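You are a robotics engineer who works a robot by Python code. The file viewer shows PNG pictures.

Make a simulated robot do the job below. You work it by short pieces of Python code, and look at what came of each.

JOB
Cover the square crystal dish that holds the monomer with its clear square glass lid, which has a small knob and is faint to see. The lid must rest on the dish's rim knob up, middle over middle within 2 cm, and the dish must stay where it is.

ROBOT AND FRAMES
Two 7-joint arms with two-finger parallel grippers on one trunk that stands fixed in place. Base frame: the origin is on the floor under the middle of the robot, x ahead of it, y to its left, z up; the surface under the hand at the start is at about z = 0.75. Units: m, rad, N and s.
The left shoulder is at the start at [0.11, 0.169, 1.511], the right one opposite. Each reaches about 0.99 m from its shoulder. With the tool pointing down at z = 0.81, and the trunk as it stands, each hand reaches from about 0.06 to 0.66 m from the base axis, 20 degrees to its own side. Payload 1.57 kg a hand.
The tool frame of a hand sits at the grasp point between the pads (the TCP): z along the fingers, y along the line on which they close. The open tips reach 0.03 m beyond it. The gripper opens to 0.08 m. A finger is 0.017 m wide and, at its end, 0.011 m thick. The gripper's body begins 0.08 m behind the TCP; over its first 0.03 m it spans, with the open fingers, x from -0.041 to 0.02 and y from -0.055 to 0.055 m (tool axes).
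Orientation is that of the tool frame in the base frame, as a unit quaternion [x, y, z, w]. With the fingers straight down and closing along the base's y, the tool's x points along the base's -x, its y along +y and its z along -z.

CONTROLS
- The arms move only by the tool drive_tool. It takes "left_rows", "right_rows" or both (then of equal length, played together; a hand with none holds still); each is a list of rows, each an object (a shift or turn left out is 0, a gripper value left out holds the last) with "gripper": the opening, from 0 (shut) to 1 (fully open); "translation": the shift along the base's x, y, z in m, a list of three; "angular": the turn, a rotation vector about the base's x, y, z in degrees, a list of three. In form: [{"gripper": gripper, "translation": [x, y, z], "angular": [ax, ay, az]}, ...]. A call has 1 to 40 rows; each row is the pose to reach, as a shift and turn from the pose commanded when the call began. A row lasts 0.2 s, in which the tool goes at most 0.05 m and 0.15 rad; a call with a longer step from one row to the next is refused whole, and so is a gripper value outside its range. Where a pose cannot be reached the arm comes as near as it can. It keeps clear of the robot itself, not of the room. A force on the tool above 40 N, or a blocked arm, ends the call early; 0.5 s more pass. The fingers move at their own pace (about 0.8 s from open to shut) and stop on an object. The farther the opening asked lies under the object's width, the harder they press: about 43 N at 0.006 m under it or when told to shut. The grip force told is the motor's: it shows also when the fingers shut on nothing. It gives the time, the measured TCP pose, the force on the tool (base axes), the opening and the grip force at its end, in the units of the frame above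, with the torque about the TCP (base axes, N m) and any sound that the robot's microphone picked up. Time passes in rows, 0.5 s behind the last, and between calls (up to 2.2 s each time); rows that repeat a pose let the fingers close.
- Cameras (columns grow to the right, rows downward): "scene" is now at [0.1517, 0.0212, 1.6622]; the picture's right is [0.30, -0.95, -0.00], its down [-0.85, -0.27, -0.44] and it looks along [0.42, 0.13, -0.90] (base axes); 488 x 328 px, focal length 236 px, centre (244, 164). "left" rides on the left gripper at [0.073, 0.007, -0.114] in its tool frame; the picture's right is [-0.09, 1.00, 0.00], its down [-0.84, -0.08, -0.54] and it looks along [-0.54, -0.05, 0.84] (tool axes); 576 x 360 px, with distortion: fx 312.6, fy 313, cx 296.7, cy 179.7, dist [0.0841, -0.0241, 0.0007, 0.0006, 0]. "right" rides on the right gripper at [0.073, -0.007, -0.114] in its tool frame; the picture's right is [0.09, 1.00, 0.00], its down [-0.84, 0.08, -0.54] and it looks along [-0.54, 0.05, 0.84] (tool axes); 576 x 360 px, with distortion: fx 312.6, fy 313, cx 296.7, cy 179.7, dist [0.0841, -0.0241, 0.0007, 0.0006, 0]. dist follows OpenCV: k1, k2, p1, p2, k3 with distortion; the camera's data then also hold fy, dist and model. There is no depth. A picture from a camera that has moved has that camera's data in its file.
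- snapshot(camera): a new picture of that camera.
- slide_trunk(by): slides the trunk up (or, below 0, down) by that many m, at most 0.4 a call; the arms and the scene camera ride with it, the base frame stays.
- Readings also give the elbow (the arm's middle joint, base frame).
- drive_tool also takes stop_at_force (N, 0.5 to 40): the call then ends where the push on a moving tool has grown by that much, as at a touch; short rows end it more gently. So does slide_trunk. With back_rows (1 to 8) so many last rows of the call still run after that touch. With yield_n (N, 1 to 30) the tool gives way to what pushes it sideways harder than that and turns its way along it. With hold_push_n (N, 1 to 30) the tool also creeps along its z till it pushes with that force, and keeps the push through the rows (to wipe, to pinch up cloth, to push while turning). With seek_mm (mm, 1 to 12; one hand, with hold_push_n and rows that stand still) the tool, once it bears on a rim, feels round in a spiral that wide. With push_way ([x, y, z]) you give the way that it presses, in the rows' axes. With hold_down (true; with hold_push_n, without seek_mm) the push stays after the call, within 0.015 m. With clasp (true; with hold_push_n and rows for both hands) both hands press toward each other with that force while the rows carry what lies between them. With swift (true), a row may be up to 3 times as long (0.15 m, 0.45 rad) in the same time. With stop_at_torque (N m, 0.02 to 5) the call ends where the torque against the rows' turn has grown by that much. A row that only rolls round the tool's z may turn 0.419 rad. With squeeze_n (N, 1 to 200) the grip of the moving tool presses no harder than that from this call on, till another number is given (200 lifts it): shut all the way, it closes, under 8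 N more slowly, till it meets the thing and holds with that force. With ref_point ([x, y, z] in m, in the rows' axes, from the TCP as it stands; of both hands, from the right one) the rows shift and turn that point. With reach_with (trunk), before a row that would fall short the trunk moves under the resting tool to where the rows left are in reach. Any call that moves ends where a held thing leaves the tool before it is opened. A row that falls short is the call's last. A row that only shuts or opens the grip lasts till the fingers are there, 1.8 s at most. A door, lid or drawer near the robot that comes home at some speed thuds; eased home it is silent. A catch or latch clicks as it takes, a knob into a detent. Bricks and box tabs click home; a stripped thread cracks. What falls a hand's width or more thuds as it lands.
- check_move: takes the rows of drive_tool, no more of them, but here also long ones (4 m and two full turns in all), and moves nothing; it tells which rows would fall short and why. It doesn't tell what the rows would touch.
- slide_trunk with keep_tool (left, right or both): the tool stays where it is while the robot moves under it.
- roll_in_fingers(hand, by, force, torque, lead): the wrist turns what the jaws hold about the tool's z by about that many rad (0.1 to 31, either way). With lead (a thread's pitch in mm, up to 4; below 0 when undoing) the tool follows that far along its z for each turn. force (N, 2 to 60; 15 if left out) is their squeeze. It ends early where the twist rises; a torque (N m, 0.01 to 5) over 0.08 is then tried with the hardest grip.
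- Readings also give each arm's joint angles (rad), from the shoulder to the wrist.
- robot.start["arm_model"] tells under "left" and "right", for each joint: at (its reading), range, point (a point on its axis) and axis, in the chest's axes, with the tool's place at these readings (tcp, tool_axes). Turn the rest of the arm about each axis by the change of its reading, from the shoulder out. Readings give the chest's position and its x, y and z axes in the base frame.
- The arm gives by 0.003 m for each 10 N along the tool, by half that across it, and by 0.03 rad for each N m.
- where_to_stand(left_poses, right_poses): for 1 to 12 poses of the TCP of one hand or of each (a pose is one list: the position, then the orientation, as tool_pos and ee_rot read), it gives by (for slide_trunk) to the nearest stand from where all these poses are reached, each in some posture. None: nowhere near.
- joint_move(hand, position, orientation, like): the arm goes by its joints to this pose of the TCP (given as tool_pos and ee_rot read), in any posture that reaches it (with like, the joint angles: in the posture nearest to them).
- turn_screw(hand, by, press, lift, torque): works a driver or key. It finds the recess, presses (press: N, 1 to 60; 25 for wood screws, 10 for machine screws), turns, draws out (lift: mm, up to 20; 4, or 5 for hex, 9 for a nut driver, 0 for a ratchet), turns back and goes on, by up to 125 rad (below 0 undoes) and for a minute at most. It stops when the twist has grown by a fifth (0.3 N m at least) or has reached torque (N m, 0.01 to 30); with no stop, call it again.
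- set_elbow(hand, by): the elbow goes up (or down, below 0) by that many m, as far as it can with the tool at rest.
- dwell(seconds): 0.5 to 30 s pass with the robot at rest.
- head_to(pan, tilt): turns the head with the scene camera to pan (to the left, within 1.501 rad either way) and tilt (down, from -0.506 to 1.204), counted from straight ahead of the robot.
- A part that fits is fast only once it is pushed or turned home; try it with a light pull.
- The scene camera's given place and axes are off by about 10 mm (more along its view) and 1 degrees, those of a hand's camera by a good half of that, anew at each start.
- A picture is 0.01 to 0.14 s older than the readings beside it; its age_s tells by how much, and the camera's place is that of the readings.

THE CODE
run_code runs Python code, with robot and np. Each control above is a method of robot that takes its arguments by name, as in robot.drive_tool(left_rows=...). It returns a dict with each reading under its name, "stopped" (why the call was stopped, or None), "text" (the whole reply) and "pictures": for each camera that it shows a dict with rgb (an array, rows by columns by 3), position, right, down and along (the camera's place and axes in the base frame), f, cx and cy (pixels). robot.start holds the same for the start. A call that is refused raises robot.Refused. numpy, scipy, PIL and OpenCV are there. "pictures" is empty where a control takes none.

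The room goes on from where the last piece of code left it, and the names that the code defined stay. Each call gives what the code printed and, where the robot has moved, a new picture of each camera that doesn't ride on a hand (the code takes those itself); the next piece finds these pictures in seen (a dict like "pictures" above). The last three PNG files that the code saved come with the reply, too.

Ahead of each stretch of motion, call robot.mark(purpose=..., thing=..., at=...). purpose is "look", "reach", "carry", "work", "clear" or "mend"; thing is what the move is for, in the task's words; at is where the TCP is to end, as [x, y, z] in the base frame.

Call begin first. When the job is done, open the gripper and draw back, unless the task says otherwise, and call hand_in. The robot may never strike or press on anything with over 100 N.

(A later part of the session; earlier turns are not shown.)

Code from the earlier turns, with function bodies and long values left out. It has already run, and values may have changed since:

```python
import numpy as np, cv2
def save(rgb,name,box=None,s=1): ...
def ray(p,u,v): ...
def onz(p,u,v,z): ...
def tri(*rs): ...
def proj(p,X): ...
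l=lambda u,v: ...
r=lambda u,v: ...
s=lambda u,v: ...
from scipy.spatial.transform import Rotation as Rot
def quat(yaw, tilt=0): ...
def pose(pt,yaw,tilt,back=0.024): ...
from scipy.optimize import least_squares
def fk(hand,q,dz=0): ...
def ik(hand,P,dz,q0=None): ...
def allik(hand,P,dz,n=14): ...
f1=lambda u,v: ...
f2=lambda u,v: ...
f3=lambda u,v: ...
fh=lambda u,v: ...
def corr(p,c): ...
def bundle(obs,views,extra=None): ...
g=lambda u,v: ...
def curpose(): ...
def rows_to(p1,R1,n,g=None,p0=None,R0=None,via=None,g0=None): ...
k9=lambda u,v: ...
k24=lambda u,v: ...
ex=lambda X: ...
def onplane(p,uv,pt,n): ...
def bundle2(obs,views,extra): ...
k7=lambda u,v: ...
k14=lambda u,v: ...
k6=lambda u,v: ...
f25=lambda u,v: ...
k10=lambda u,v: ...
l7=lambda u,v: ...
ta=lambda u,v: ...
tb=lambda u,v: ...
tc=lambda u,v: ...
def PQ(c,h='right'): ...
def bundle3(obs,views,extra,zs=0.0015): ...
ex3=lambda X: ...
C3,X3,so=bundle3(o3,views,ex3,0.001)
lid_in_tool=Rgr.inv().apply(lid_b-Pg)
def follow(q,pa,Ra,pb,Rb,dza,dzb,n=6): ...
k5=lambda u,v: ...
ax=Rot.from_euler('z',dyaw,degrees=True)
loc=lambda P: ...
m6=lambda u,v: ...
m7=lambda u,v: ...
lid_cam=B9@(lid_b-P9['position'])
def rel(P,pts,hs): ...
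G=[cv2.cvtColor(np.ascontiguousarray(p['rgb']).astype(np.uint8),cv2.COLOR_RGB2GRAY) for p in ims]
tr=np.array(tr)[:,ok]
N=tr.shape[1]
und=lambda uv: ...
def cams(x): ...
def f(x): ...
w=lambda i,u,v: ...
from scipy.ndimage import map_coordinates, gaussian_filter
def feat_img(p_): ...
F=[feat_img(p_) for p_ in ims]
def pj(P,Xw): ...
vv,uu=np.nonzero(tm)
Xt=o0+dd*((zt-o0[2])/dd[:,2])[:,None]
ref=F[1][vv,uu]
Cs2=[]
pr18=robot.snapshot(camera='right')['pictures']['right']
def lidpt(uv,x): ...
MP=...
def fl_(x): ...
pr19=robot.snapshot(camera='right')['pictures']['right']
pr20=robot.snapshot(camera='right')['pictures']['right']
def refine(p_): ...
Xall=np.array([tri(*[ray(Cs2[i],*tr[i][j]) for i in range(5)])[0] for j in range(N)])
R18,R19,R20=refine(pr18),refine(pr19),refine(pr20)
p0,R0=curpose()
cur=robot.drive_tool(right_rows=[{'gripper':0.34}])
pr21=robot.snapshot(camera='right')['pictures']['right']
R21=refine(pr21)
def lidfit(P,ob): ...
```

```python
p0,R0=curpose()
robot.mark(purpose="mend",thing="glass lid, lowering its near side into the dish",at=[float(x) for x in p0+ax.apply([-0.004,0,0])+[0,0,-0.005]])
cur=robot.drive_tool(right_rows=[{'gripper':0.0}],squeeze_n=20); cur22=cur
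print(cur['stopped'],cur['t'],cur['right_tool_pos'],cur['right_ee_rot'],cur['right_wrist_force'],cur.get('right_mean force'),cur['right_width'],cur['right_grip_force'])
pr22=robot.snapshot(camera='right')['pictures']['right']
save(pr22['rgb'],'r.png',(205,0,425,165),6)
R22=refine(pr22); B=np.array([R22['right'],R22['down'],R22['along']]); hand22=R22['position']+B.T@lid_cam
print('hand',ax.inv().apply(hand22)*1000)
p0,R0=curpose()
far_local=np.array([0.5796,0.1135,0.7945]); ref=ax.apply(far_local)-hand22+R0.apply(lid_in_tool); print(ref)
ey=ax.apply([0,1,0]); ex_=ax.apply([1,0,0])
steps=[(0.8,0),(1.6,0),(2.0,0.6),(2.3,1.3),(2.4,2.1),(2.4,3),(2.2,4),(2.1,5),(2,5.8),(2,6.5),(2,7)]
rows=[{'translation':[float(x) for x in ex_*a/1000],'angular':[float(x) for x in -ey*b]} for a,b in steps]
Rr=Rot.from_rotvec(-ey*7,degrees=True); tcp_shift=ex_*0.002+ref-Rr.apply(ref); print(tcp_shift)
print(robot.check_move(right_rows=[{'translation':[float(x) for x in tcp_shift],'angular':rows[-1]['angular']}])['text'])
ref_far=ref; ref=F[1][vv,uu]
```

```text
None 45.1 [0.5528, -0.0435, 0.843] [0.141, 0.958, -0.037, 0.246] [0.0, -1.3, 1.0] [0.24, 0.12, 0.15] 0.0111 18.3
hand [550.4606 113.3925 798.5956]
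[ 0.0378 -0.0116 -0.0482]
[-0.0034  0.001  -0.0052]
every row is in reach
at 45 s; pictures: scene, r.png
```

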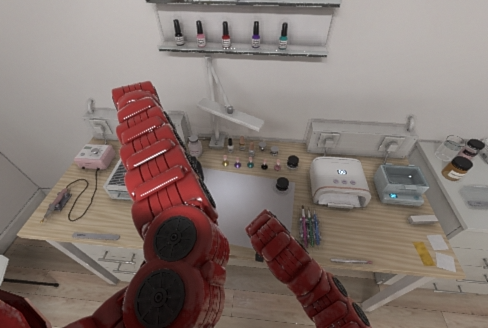

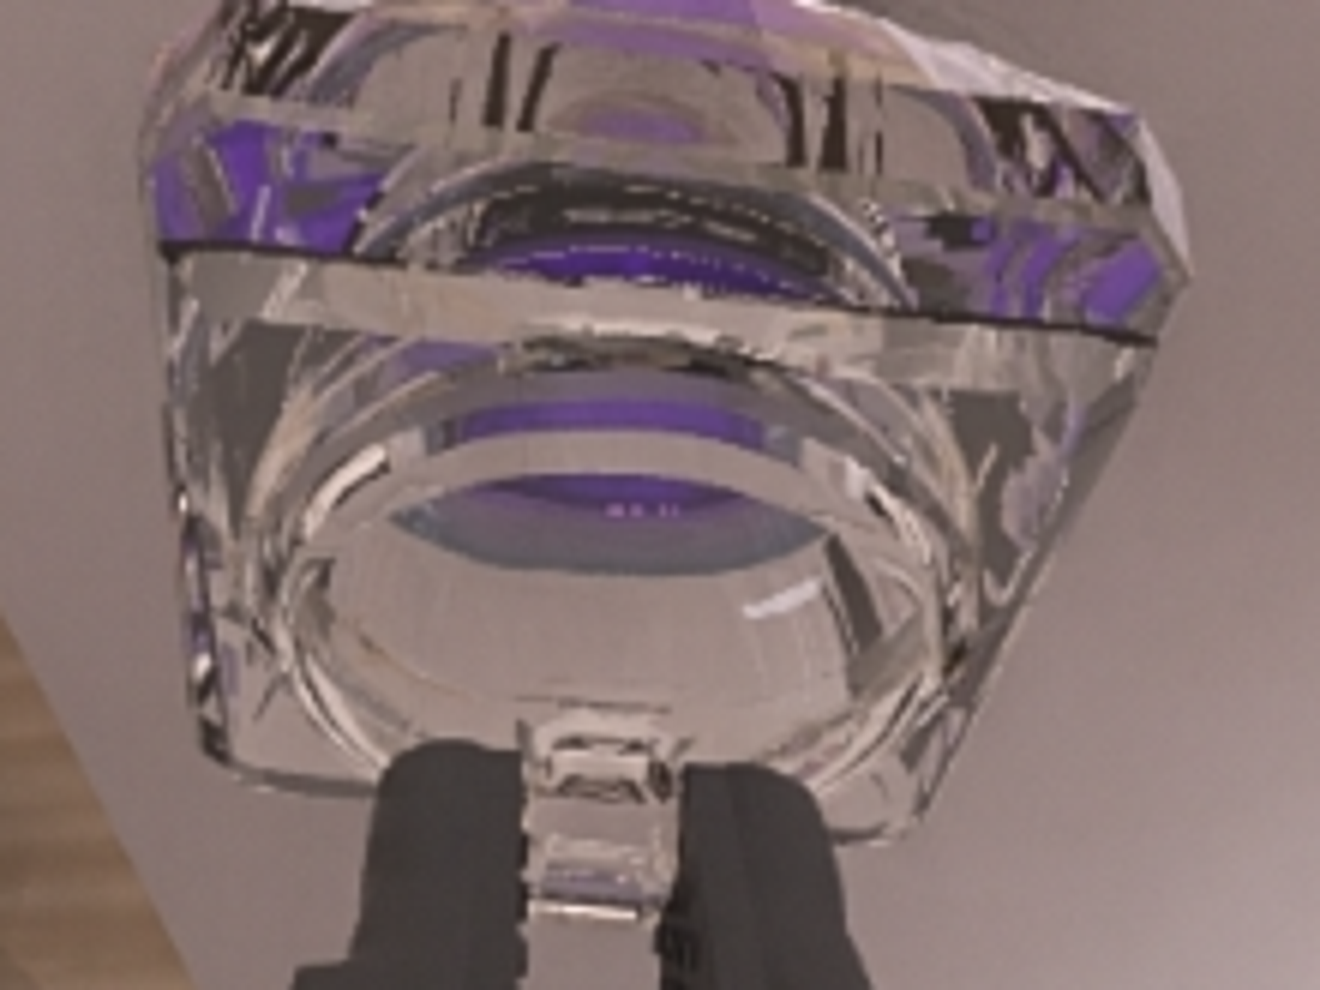

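```python
cur=robot.drive_tool(right_rows=rows,ref_point=[float(x) for x in ref_far],stop_at_force=5); cur23=cur
print(cur['text'])
pr23=robot.snapshot(camera='right')['pictures']['right']
save(pr23['rgb'],'r.png',(205,0,425,165),6)
```

```text
t: 47.5
left_tool_pos: [0.6402, 0.3122, 1.0116]
left_ee_rot: [0.002, 1.0, 0.0, -0.001]
left_wrist_force: [0.5, -0.6, -0.1]
left_wrist_torque: [0.02, 0.0, 0.02]
left_width: 0.0797
left_grip_force: 0.0
left_joint angles: [-0.616, 0.611, 0.592, -0.021, -0.241, -0.529, -0.56]
left_elbow: [0.4751, 0.211, 1.3005]
right_tool_pos: [0.5518, -0.0415, 0.8417]
right_ee_rot: [0.139, 0.947, -0.04, 0.286]
right_wrist_force: [-0.6, 0.3, 3.0]
right_wrist_torque: [0.06, 0.12, -0.02]
right_width: 0.0111
right_grip_force: 18.2
right_joint angles: [-0.686, 0.023, 0.347, 0.525, 0.201, -0.611, 1.131]
right_elbow: [0.2961, -0.1545, 1.0061]
right joints allow a turn about the tool's z of: [2.793, -4.363]
trunk travel left (down, up): [-0.728, 0.162]
chest position: [0.0038, -0.0002, 1.3284]
chest axes: [[1.0, 0.0, -0.0026], [0.0, 1.0, -0.0004], [0.0026, 0.0004, 1.0]]
head pan, tilt: [0.099, 0.82]
stopped in row 10 (right hand): the force on the tool changed by as much as was asked; the commanded pose now lies on the row's line, as far along as the tool got
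at 48 s; pictures: scene, r.png
```

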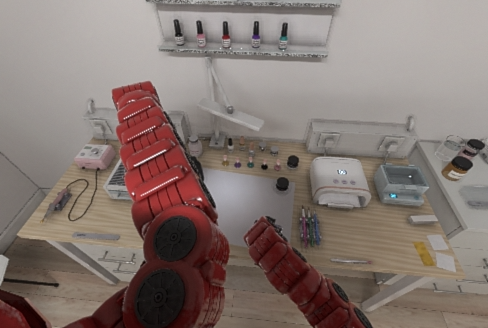

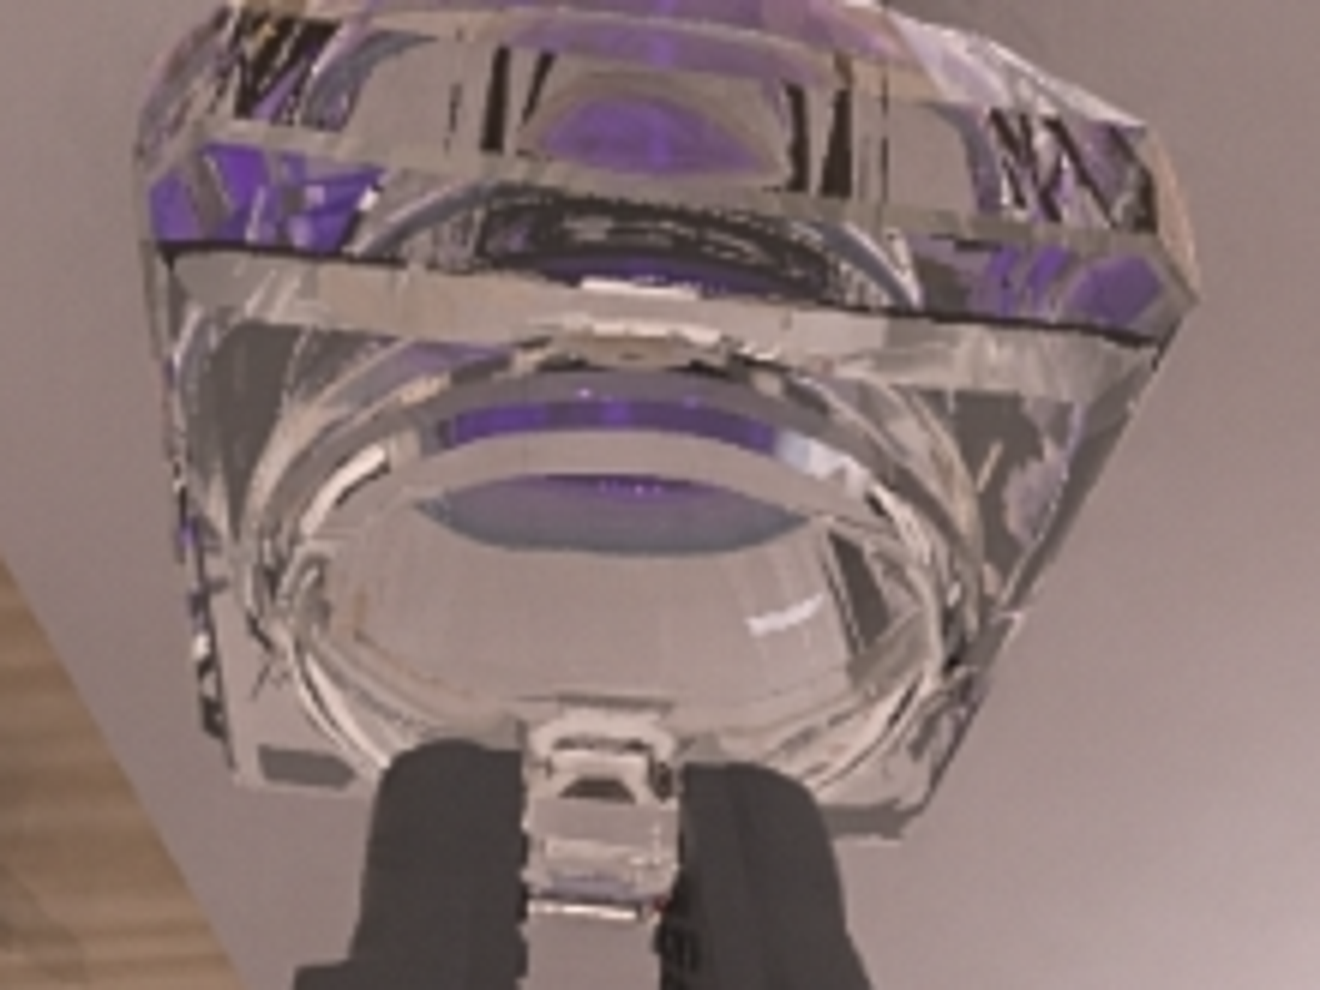

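```python
def refine2(p_):
    P0=corr(p_,C3['r']); g=cv2.cvtColor(np.ascontiguousarray(p_['rgb']).astype(np.uint8),cv2.COLOR_RGB2GRAY)
    init=pj(P0,Xall).astype(np.float32).reshape(-1,1,2)
    q,s_,_=cv2.calcOpticalFlowPyrLK(G[1],g,tr[1].reshape(-1,1,2).astype(np.float32),init.copy(),winSize=(15,15),maxLevel=1,flags=cv2.OPTFLOW_USE_INITIAL_FLOW); q=q[:,0]
    good=(s_[:,0]==1)&(np.linalg.norm(q-init[:,0],axis=1)<6)
    Fi=feat_img(p_)
    def a_(c): return np.r_[np.ravel((pj(corr(P0,c),Xall)-q)[good])/0.3,c/np.array([.01]*3+[.003]*3)]
    P1=corr(P0,least_squares(a_,np.zeros(6),loss='cauchy',x_scale=.001).x)
    qq=pj(P1,Xt); val=((qq[:,0]>3)&(qq[:,1]>3)&(qq[:,0]<572)).astype(float)
    def g_(c):
        P=corr(P1,c); qq=pj(P,Xt)
        return np.r_[(map_coordinates(Fi,[qq[:,1],qq[:,0]],order=1,mode='nearest')-ref)*val/0.01*0.4,np.ravel((pj(P,Xall)-q)[good])/0.5]
    s2=least_squares(g_,np.zeros(6),loss='cauchy',x_scale=.001,max_nfev=60); P=corr(P1,s2.x)
    print('refine',good.sum(),P['position']-P0['position'],np.sqrt(np.mean(s2.fun[:len(ref)]**2)))
    return P
R23=refine2(pr23)
for nm,P,ob,uvs in (('22',R22,{'nR':(158,243),'nL':(1157,341),'kdark':(595,903)},[(1193,272),(140,148)]),('23',R23,{'nR':(158,243),'nL':(1157,341),'kdark':(595,903)},[(1200,298),(135,160)])):
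    print(nm,*lidfit(P,{k:m6(*v) for k,v in ob.items()}),'dish',[(ax.inv().apply(onz(P,*m6(*uv),0.7935))*1000).round(1)[:2] for uv in uvs])
print('corner tri',tri(ray(R22,*m6(1193,272)),ray(R23,*m6(1200,298))),tri(ray(R22,*m6(140,148)),ray(R23,*m6(135,160))))
save(pr23['rgb'],'r.png',(255,15,375,75),11)
```

```text
refine 144 [-0.0004 -0.0003 -0.0008] 0.25063957435237766
22 ctr [546.9 114.  798.3] rot [0.9 6.7 0.8] near [514.1 113.5 802.1] far [579.7 114.4 794.4] sd [0.4 0.9 0.3] [2.5 0.7 2.3] dish [array([515.6, 150.8]), array([513.5,  78.3])]
23 ctr [549.5 113.7 798.2] rot [1.  2.  0.8] near [516.5 113.2 799.4] far [582.5 114.2 797.1] sd [0.4 1.  0.3] [2.5 0.7 2.5] dish [array([518.5, 150.8]), array([515. ,  78.3])]
corner tri (array([ 0.5224, -0.004 ,  0.8107]), [np.float64(0.0004275734847602026), np.float64(0.000427573484760228)]) (array([ 0.5077, -0.065 ,  0.8041]), [np.float64(6.116119222178765e-05), np.float64(6.116119222180712e-05)])
at 48 s; pictures: r.png
```

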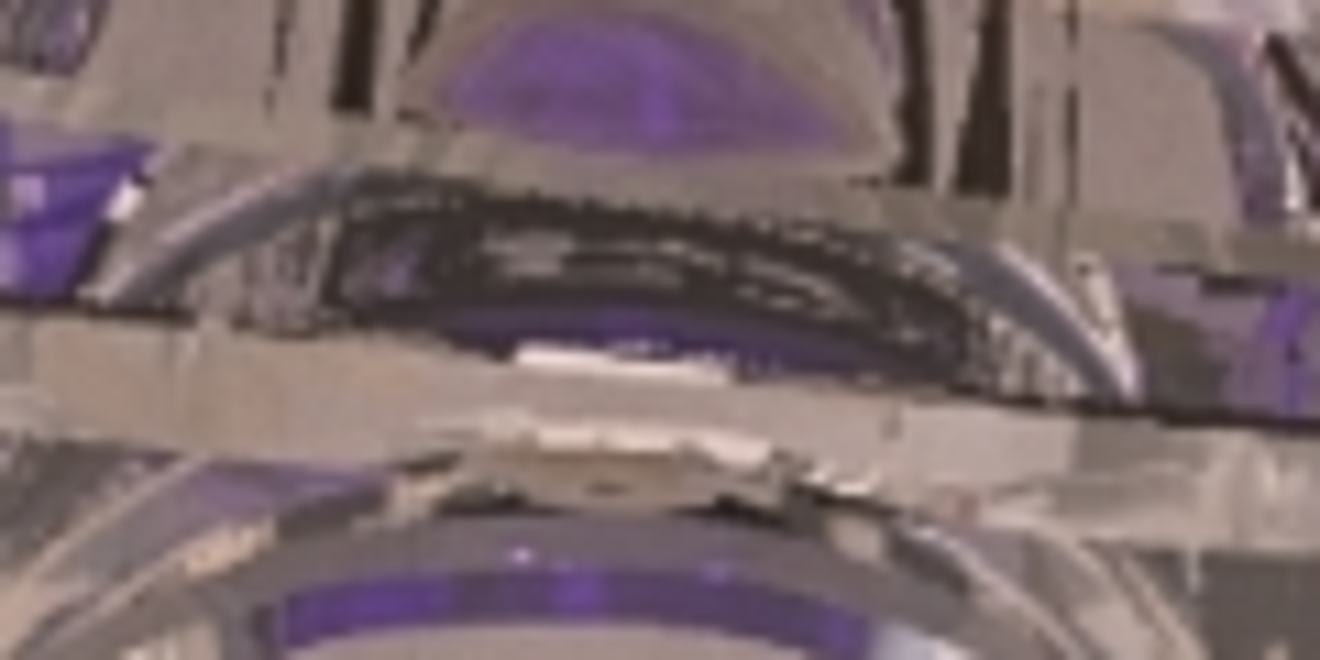

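```python
p0,R0=curpose()
B=np.array([R23['right'],R23['down'],R23['along']]); hand23=R23['position']+B.T@lid_cam
refc=ax.apply([0.5495,0.1137,0.7955])-hand23+R0.apply(lid_in_tool); print(refc)
rows=[{'translation':[0,0,-0.0005*a],'angular':[float(x) for x in -ey*2.0*a]} for a in (0.25,0.5,0.75,1.0)]
cur=robot.drive_tool(right_rows=rows,ref_point=[float(x) for x in refc],stop_at_force=5); cur24=cur
print(cur['stopped'],cur['t'],cur['right_tool_pos'],cur['right_ee_rot'],cur['right_wrist_force'],cur['right_wrist_torque'],cur['right_width'],cur['right_grip_force'])
pr24=robot.snapshot(camera='right')['pictures']['right']
save(pr24['rgb'],'r.png',(205,0,425,165),6)
R24=refine2(pr24)
```

```text
[ 0.0101 -0.0027 -0.0464]
None 49.0 [0.549, -0.0411, 0.8405] [0.137, 0.94, -0.048, 0.31] [-0.3, -1.4, 5.1] [-0.03, 0.06, 0.02] 0.0111 17.9
refine 145 [ 0.0011 -0.0012 -0.0014] 0.32379127219626314
at 49 s; pictures: scene, r.png
```

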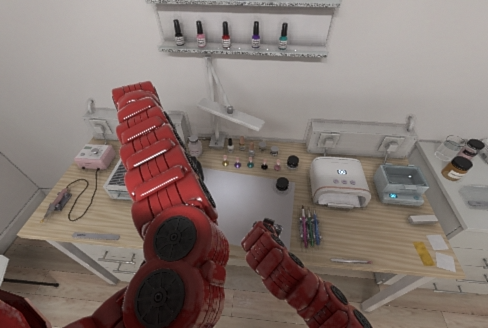

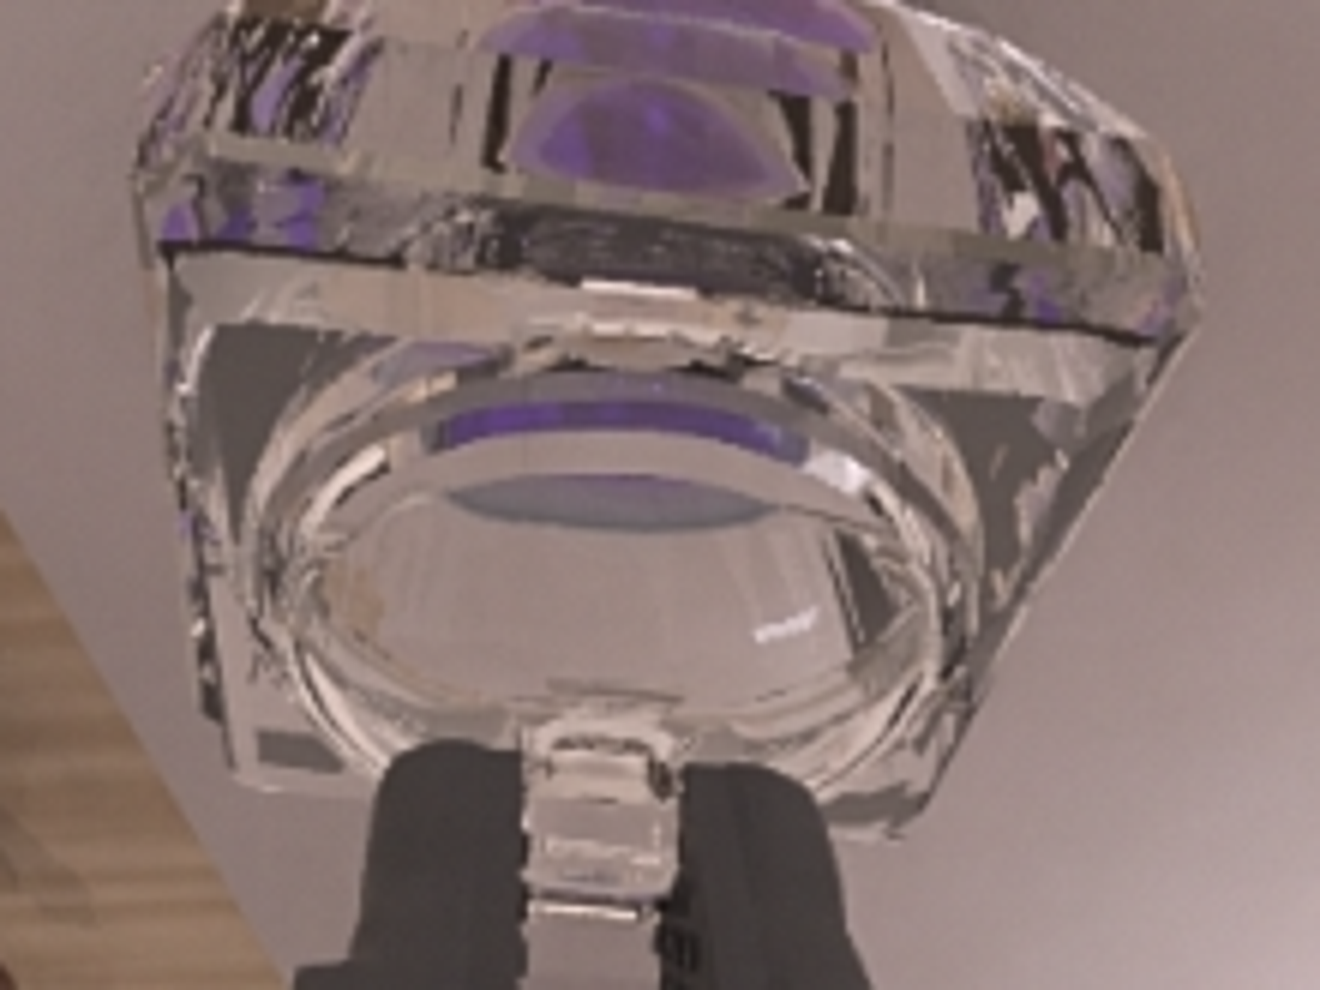

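```python
print(*lidfit(R24,{k:m6(*v) for k,v in {'nR':(158,243),'nL':(1157,341),'kdark':(595,903)}.items()}),'dish',[(ax.inv().apply(onz(R24,*m6(*uv),0.7935))*1000).round(1)[:2] for uv in [(1201,320),(133,180)]])
```

```text
ctr [551.3 113.1 797.1] rot [ 0.9 -1.2  1.2] near [518.3 112.5 796.4] far [584.3 113.8 797.8] sd [0.4 1.  0.3] [2.5 0.7 2.6] dish [array([519.3, 149.5]), array([515.9,  77.9])]
at 49 s; pictures: none, as the robot has not moved
```

```python
p0,R0=curpose()
robot.mark(purpose="clear",thing="glass lid on the crystal dish",at=[float(x) for x in p0+[-0.03,-0.02,0.11]])
cur=robot.drive_tool(right_rows=[{'translation':[0,0,0.0008]},{'translation':[0,0,0.0008],'gripper':0.45}]); cur25=cur
print(cur['stopped'],cur['t'],cur['right_tool_pos'],cur['right_ee_rot'],cur['right_wrist_force'],cur['right_wrist_torque'],cur['right_width'],cur['right_grip_force'])
pr25=robot.snapshot(camera='right')['pictures']['right']
save(pr25['rgb'],'r.png',(205,0,425,165),6)
R25=refine2(pr25)
```

```text
None 50.0 [0.5499, -0.0413, 0.8395] [0.138, 0.94, -0.044, 0.31] [-1.0, 0.6, -0.5] [-0.01, 0.0, -0.01] 0.0362 0.1
refine 131 [ 0.0017 -0.0023 -0.0028] 1.283651117723195
at 50 s; pictures: scene, r.png
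```

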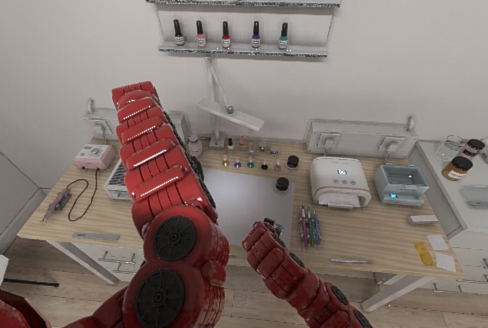

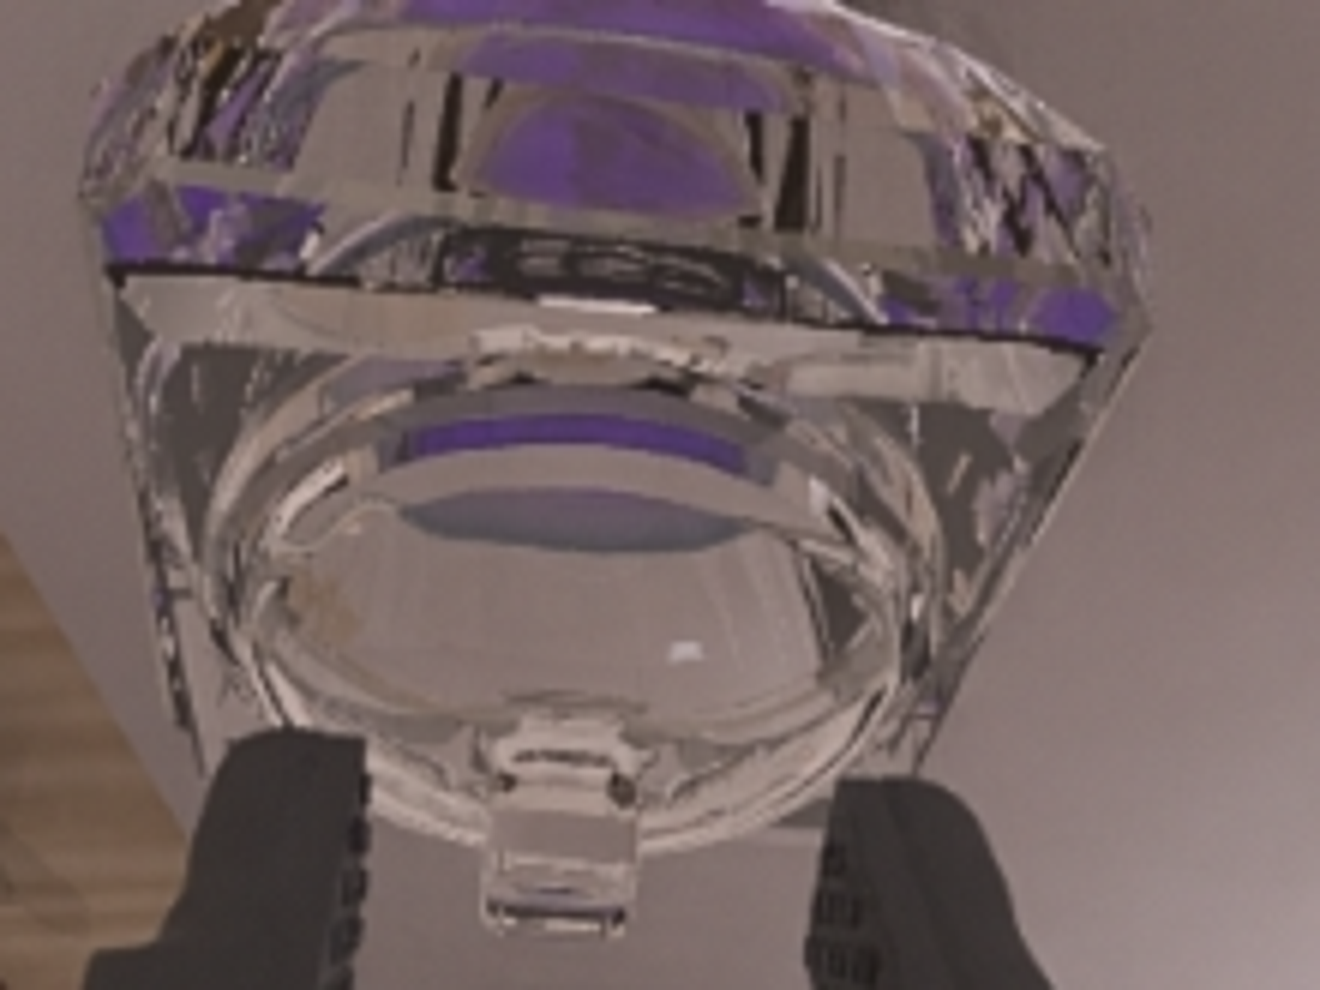

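```python
pr26=robot.snapshot(camera='right')['pictures']['right']
print(np.abs(pr26['rgb'].astype(float)-pr25['rgb']).mean(),pr26['position'],pr25['position'])
R26=refine2(pr26)
save(pr26['rgb'],'r.png',(205,0,425,165),6)
for P in (R26,corr(pr26,C3['r'])):
    print(*lidfit(P,{k:m6(*v) for k,v in {'nR':(105,267),'nL':(1103,352),'kdark':(555,912)}.items()}),'dish',[(ax.inv().apply(onz(P,*m6(*uv),0.7945))*1000).round(1)[:2] for uv in [(1152,325),(78,197)]])
p0,R0=curpose()
out=np.array([0.56,-0.13,0.95]); Ro=quat(-10,20)
rows=rows_to(out,Ro,8,g=1.0,g0=0.45,via=p0+[-0.01,0,0.08])
print(robot.check_move(right_rows=rows)['text'])
```

```text
10.811447080761317 [ 0.4256 -0.0126  0.8903] [ 0.4256 -0.0126  0.8903]
refine 141 [ 0.0016 -0.002  -0.0024] 1.2826361964332367
ctr [552.9 109.8 796.7] rot [-0.5 -0.1  0.3] near [519.9 109.6 796.6] far [585.9 110.  796.7] sd [0.4 0.9 0.3] [2.2 0.7 2.3] dish [array([519. , 146.1]), array([516.4,  75.1])]
ctr [550.5 110.4 798.6] rot [-0.6  0.1  0.2] near [517.5 110.2 798.7] far [583.5 110.5 798.6] sd [0.4 0.9 0.3] [2.2 0.7 2.3] dish [array([518.8, 147.6]), array([516.2,  75.1])]
every row is in reach
at 50 s; pictures: scene, r.png
```

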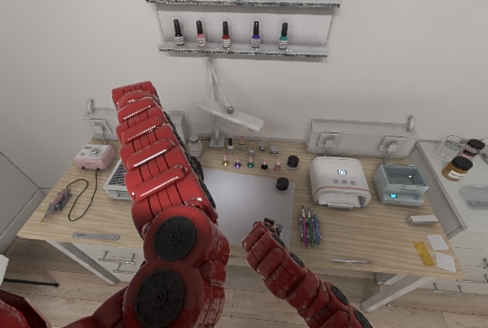

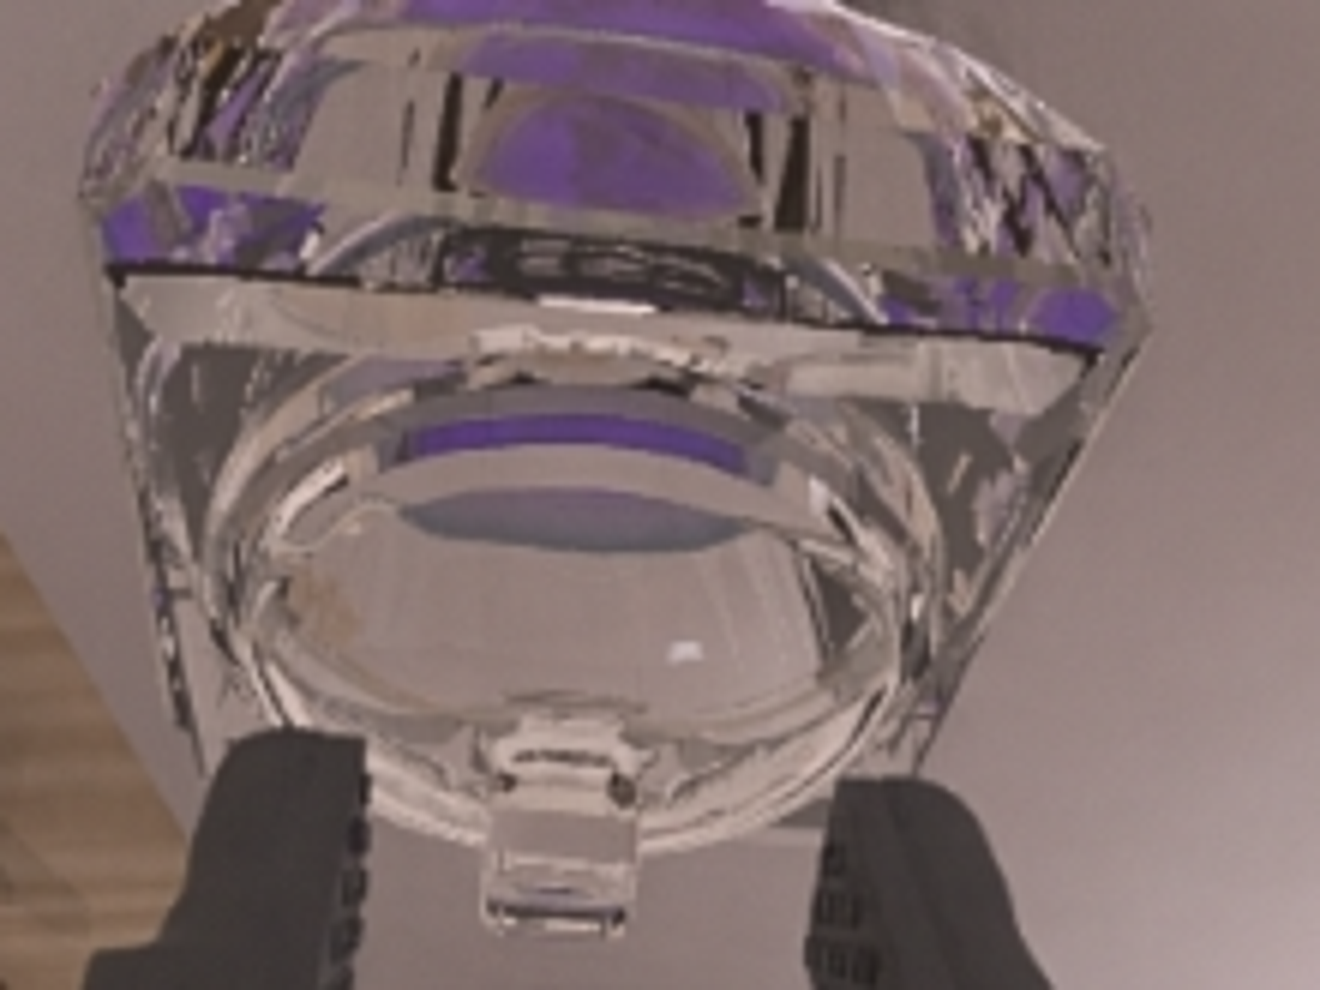

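```python
out=np.array([0.55,-0.16,0.95]); Ro=quat(0,25)
rows=rows_to(out,Ro,9,g=1.0,g0=0.45,via=p0+[-0.005,0.0,0.09])
print(robot.check_move(right_rows=rows)['text'])
robot.mark(purpose="clear",thing="glass lid on the crystal dish",at=[float(x) for x in out])
cur=robot.drive_tool(right_rows=rows)
print(cur['text'])
pr27=robot.snapshot(camera='right')['pictures']['right']; ps6=robot.snapshot(camera='scene')['pictures']['scene']
save(pr27['rgb'],'r.png',s=2)
c=proj(corr(pr27,C3['r']),[0.562,-0.048,0.79]).astype(int); print(c)
save(pr27['rgb'],'r2.png',(c[0]-95,max(0,c[1]-70),min(576,c[0]+95),c[1]+80),6)
save(ps6['rgb'],'s.png',(190,120,340,270),6)
```

```text
every row is in reach
t: 52.7
left_tool_pos: [0.6404, 0.3116, 1.0118]
left_ee_rot: [0.002, 1.0, 0.0, -0.001]
left_wrist_force: [-0.2, 0.3, 0.8]
left_wrist_torque: [0.02, -0.02, 0.03]
left_width: 0.0797
left_grip_force: 0.0
left_joint angles: [-0.618, 0.611, 0.592, -0.021, -0.241, -0.529, -0.56]
left_elbow: [0.4751, 0.211, 1.3005]
right_tool_pos: [0.5518, -0.1617, 0.9514]
right_ee_rot: [0.001, 0.976, -0.001, 0.216]
right_wrist_force: [-0.9, -0.3, 0.3]
right_wrist_torque: [0.02, 0.0, 0.03]
right_width: 0.0799
right_grip_force: 0.0
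right_joint angles: [0.023, 0.117, 0.51, 0.613, 1.133, -0.639, 0.757]
right_elbow: [0.3177, -0.2947, 1.1089]
right joints allow a turn about the tool's z of: [2.269, -3.84]
trunk travel left (down, up): [-0.728, 0.162]
chest position: [0.0033, 0.0001, 1.328]
chest axes: [[1.0, 0.0, -0.0029], [0.0, 1.0, 0.0001], [0.0029, -0.0001, 1.0]]
head pan, tilt: [0.099, 0.82]
[468   1]
at 53 s; pictures: scene, r.png, r2.png, s.png
```

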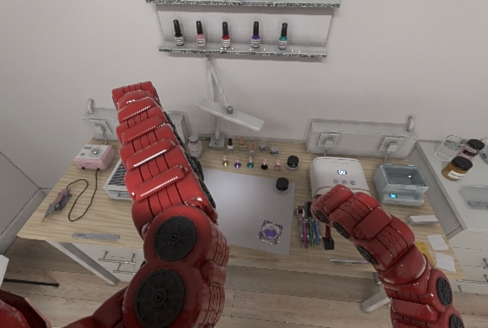

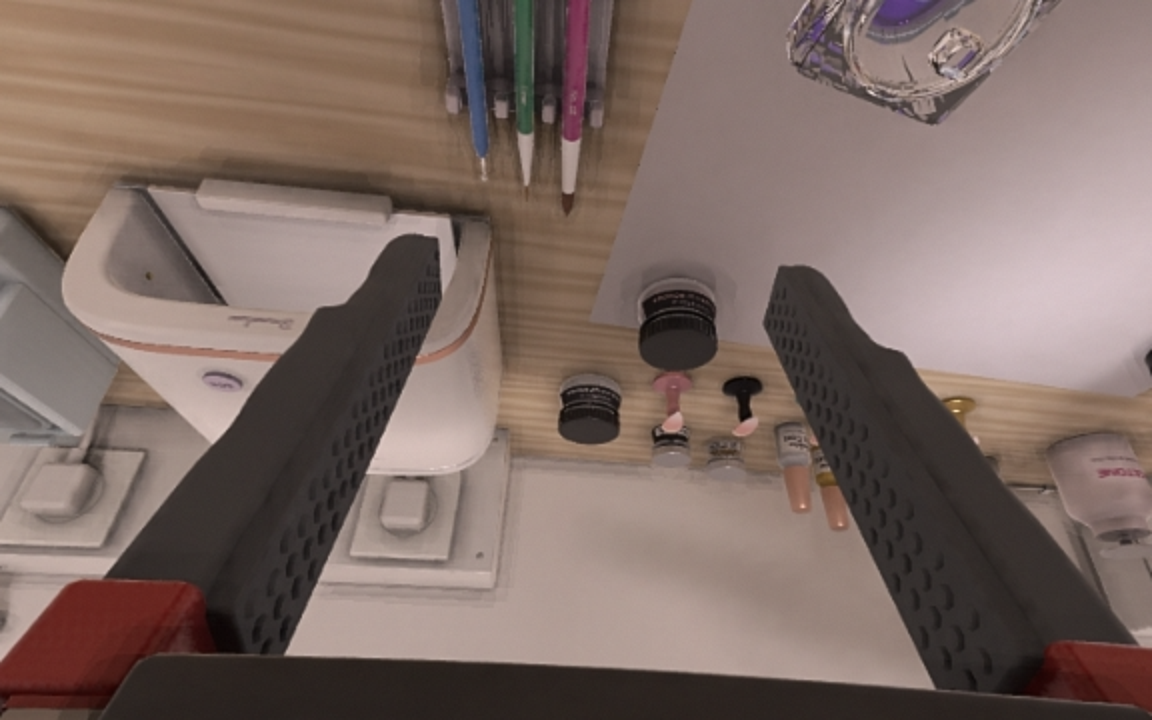

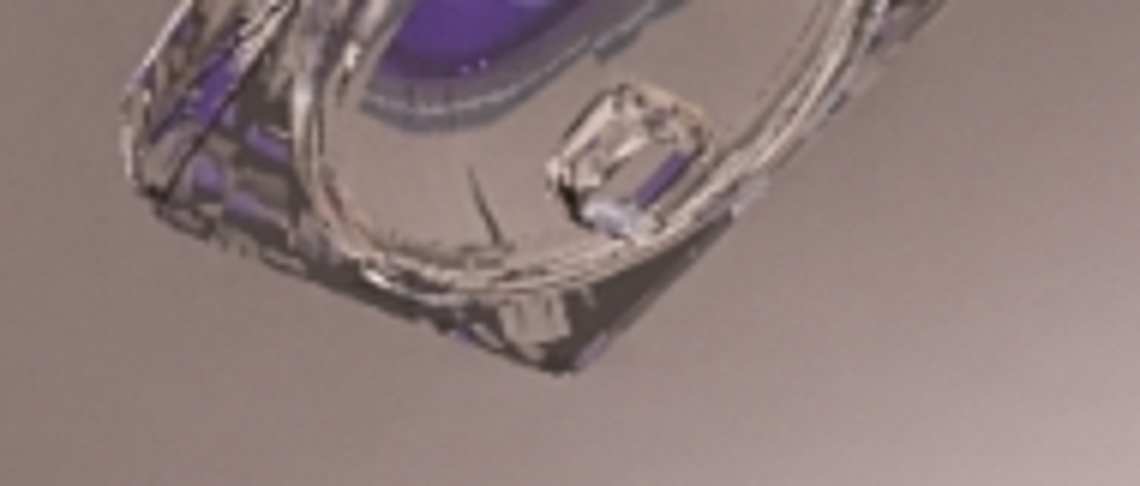

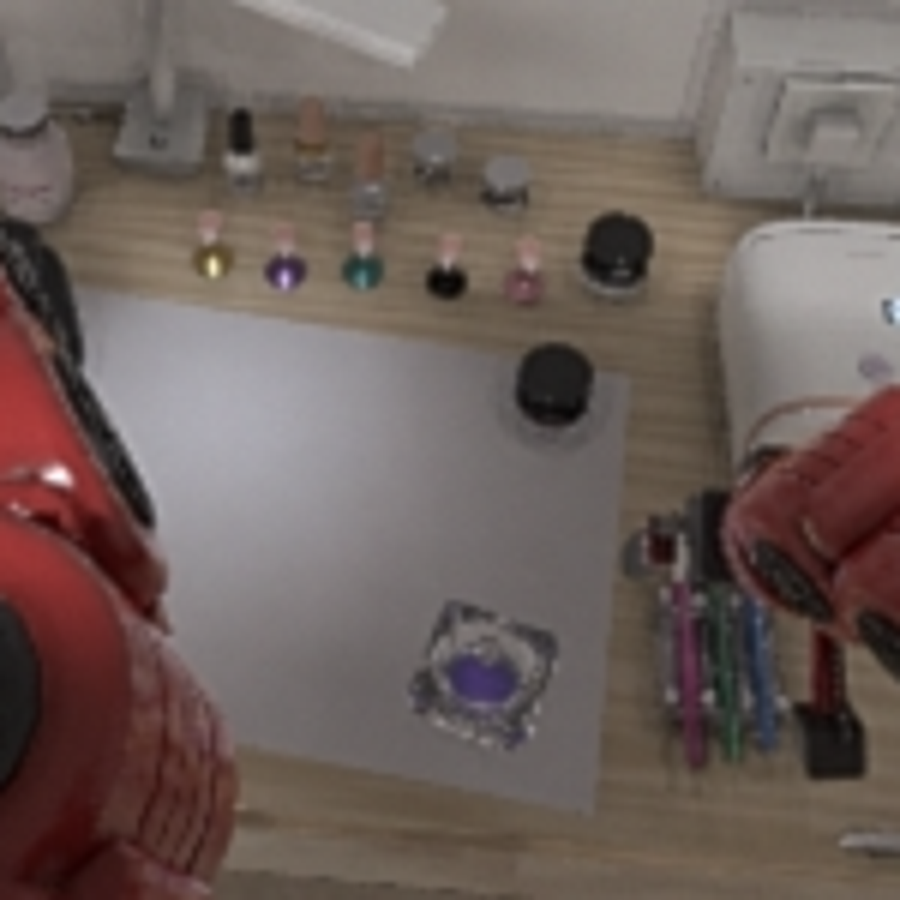

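Request:
hand_in()

```text
Handed in.
```

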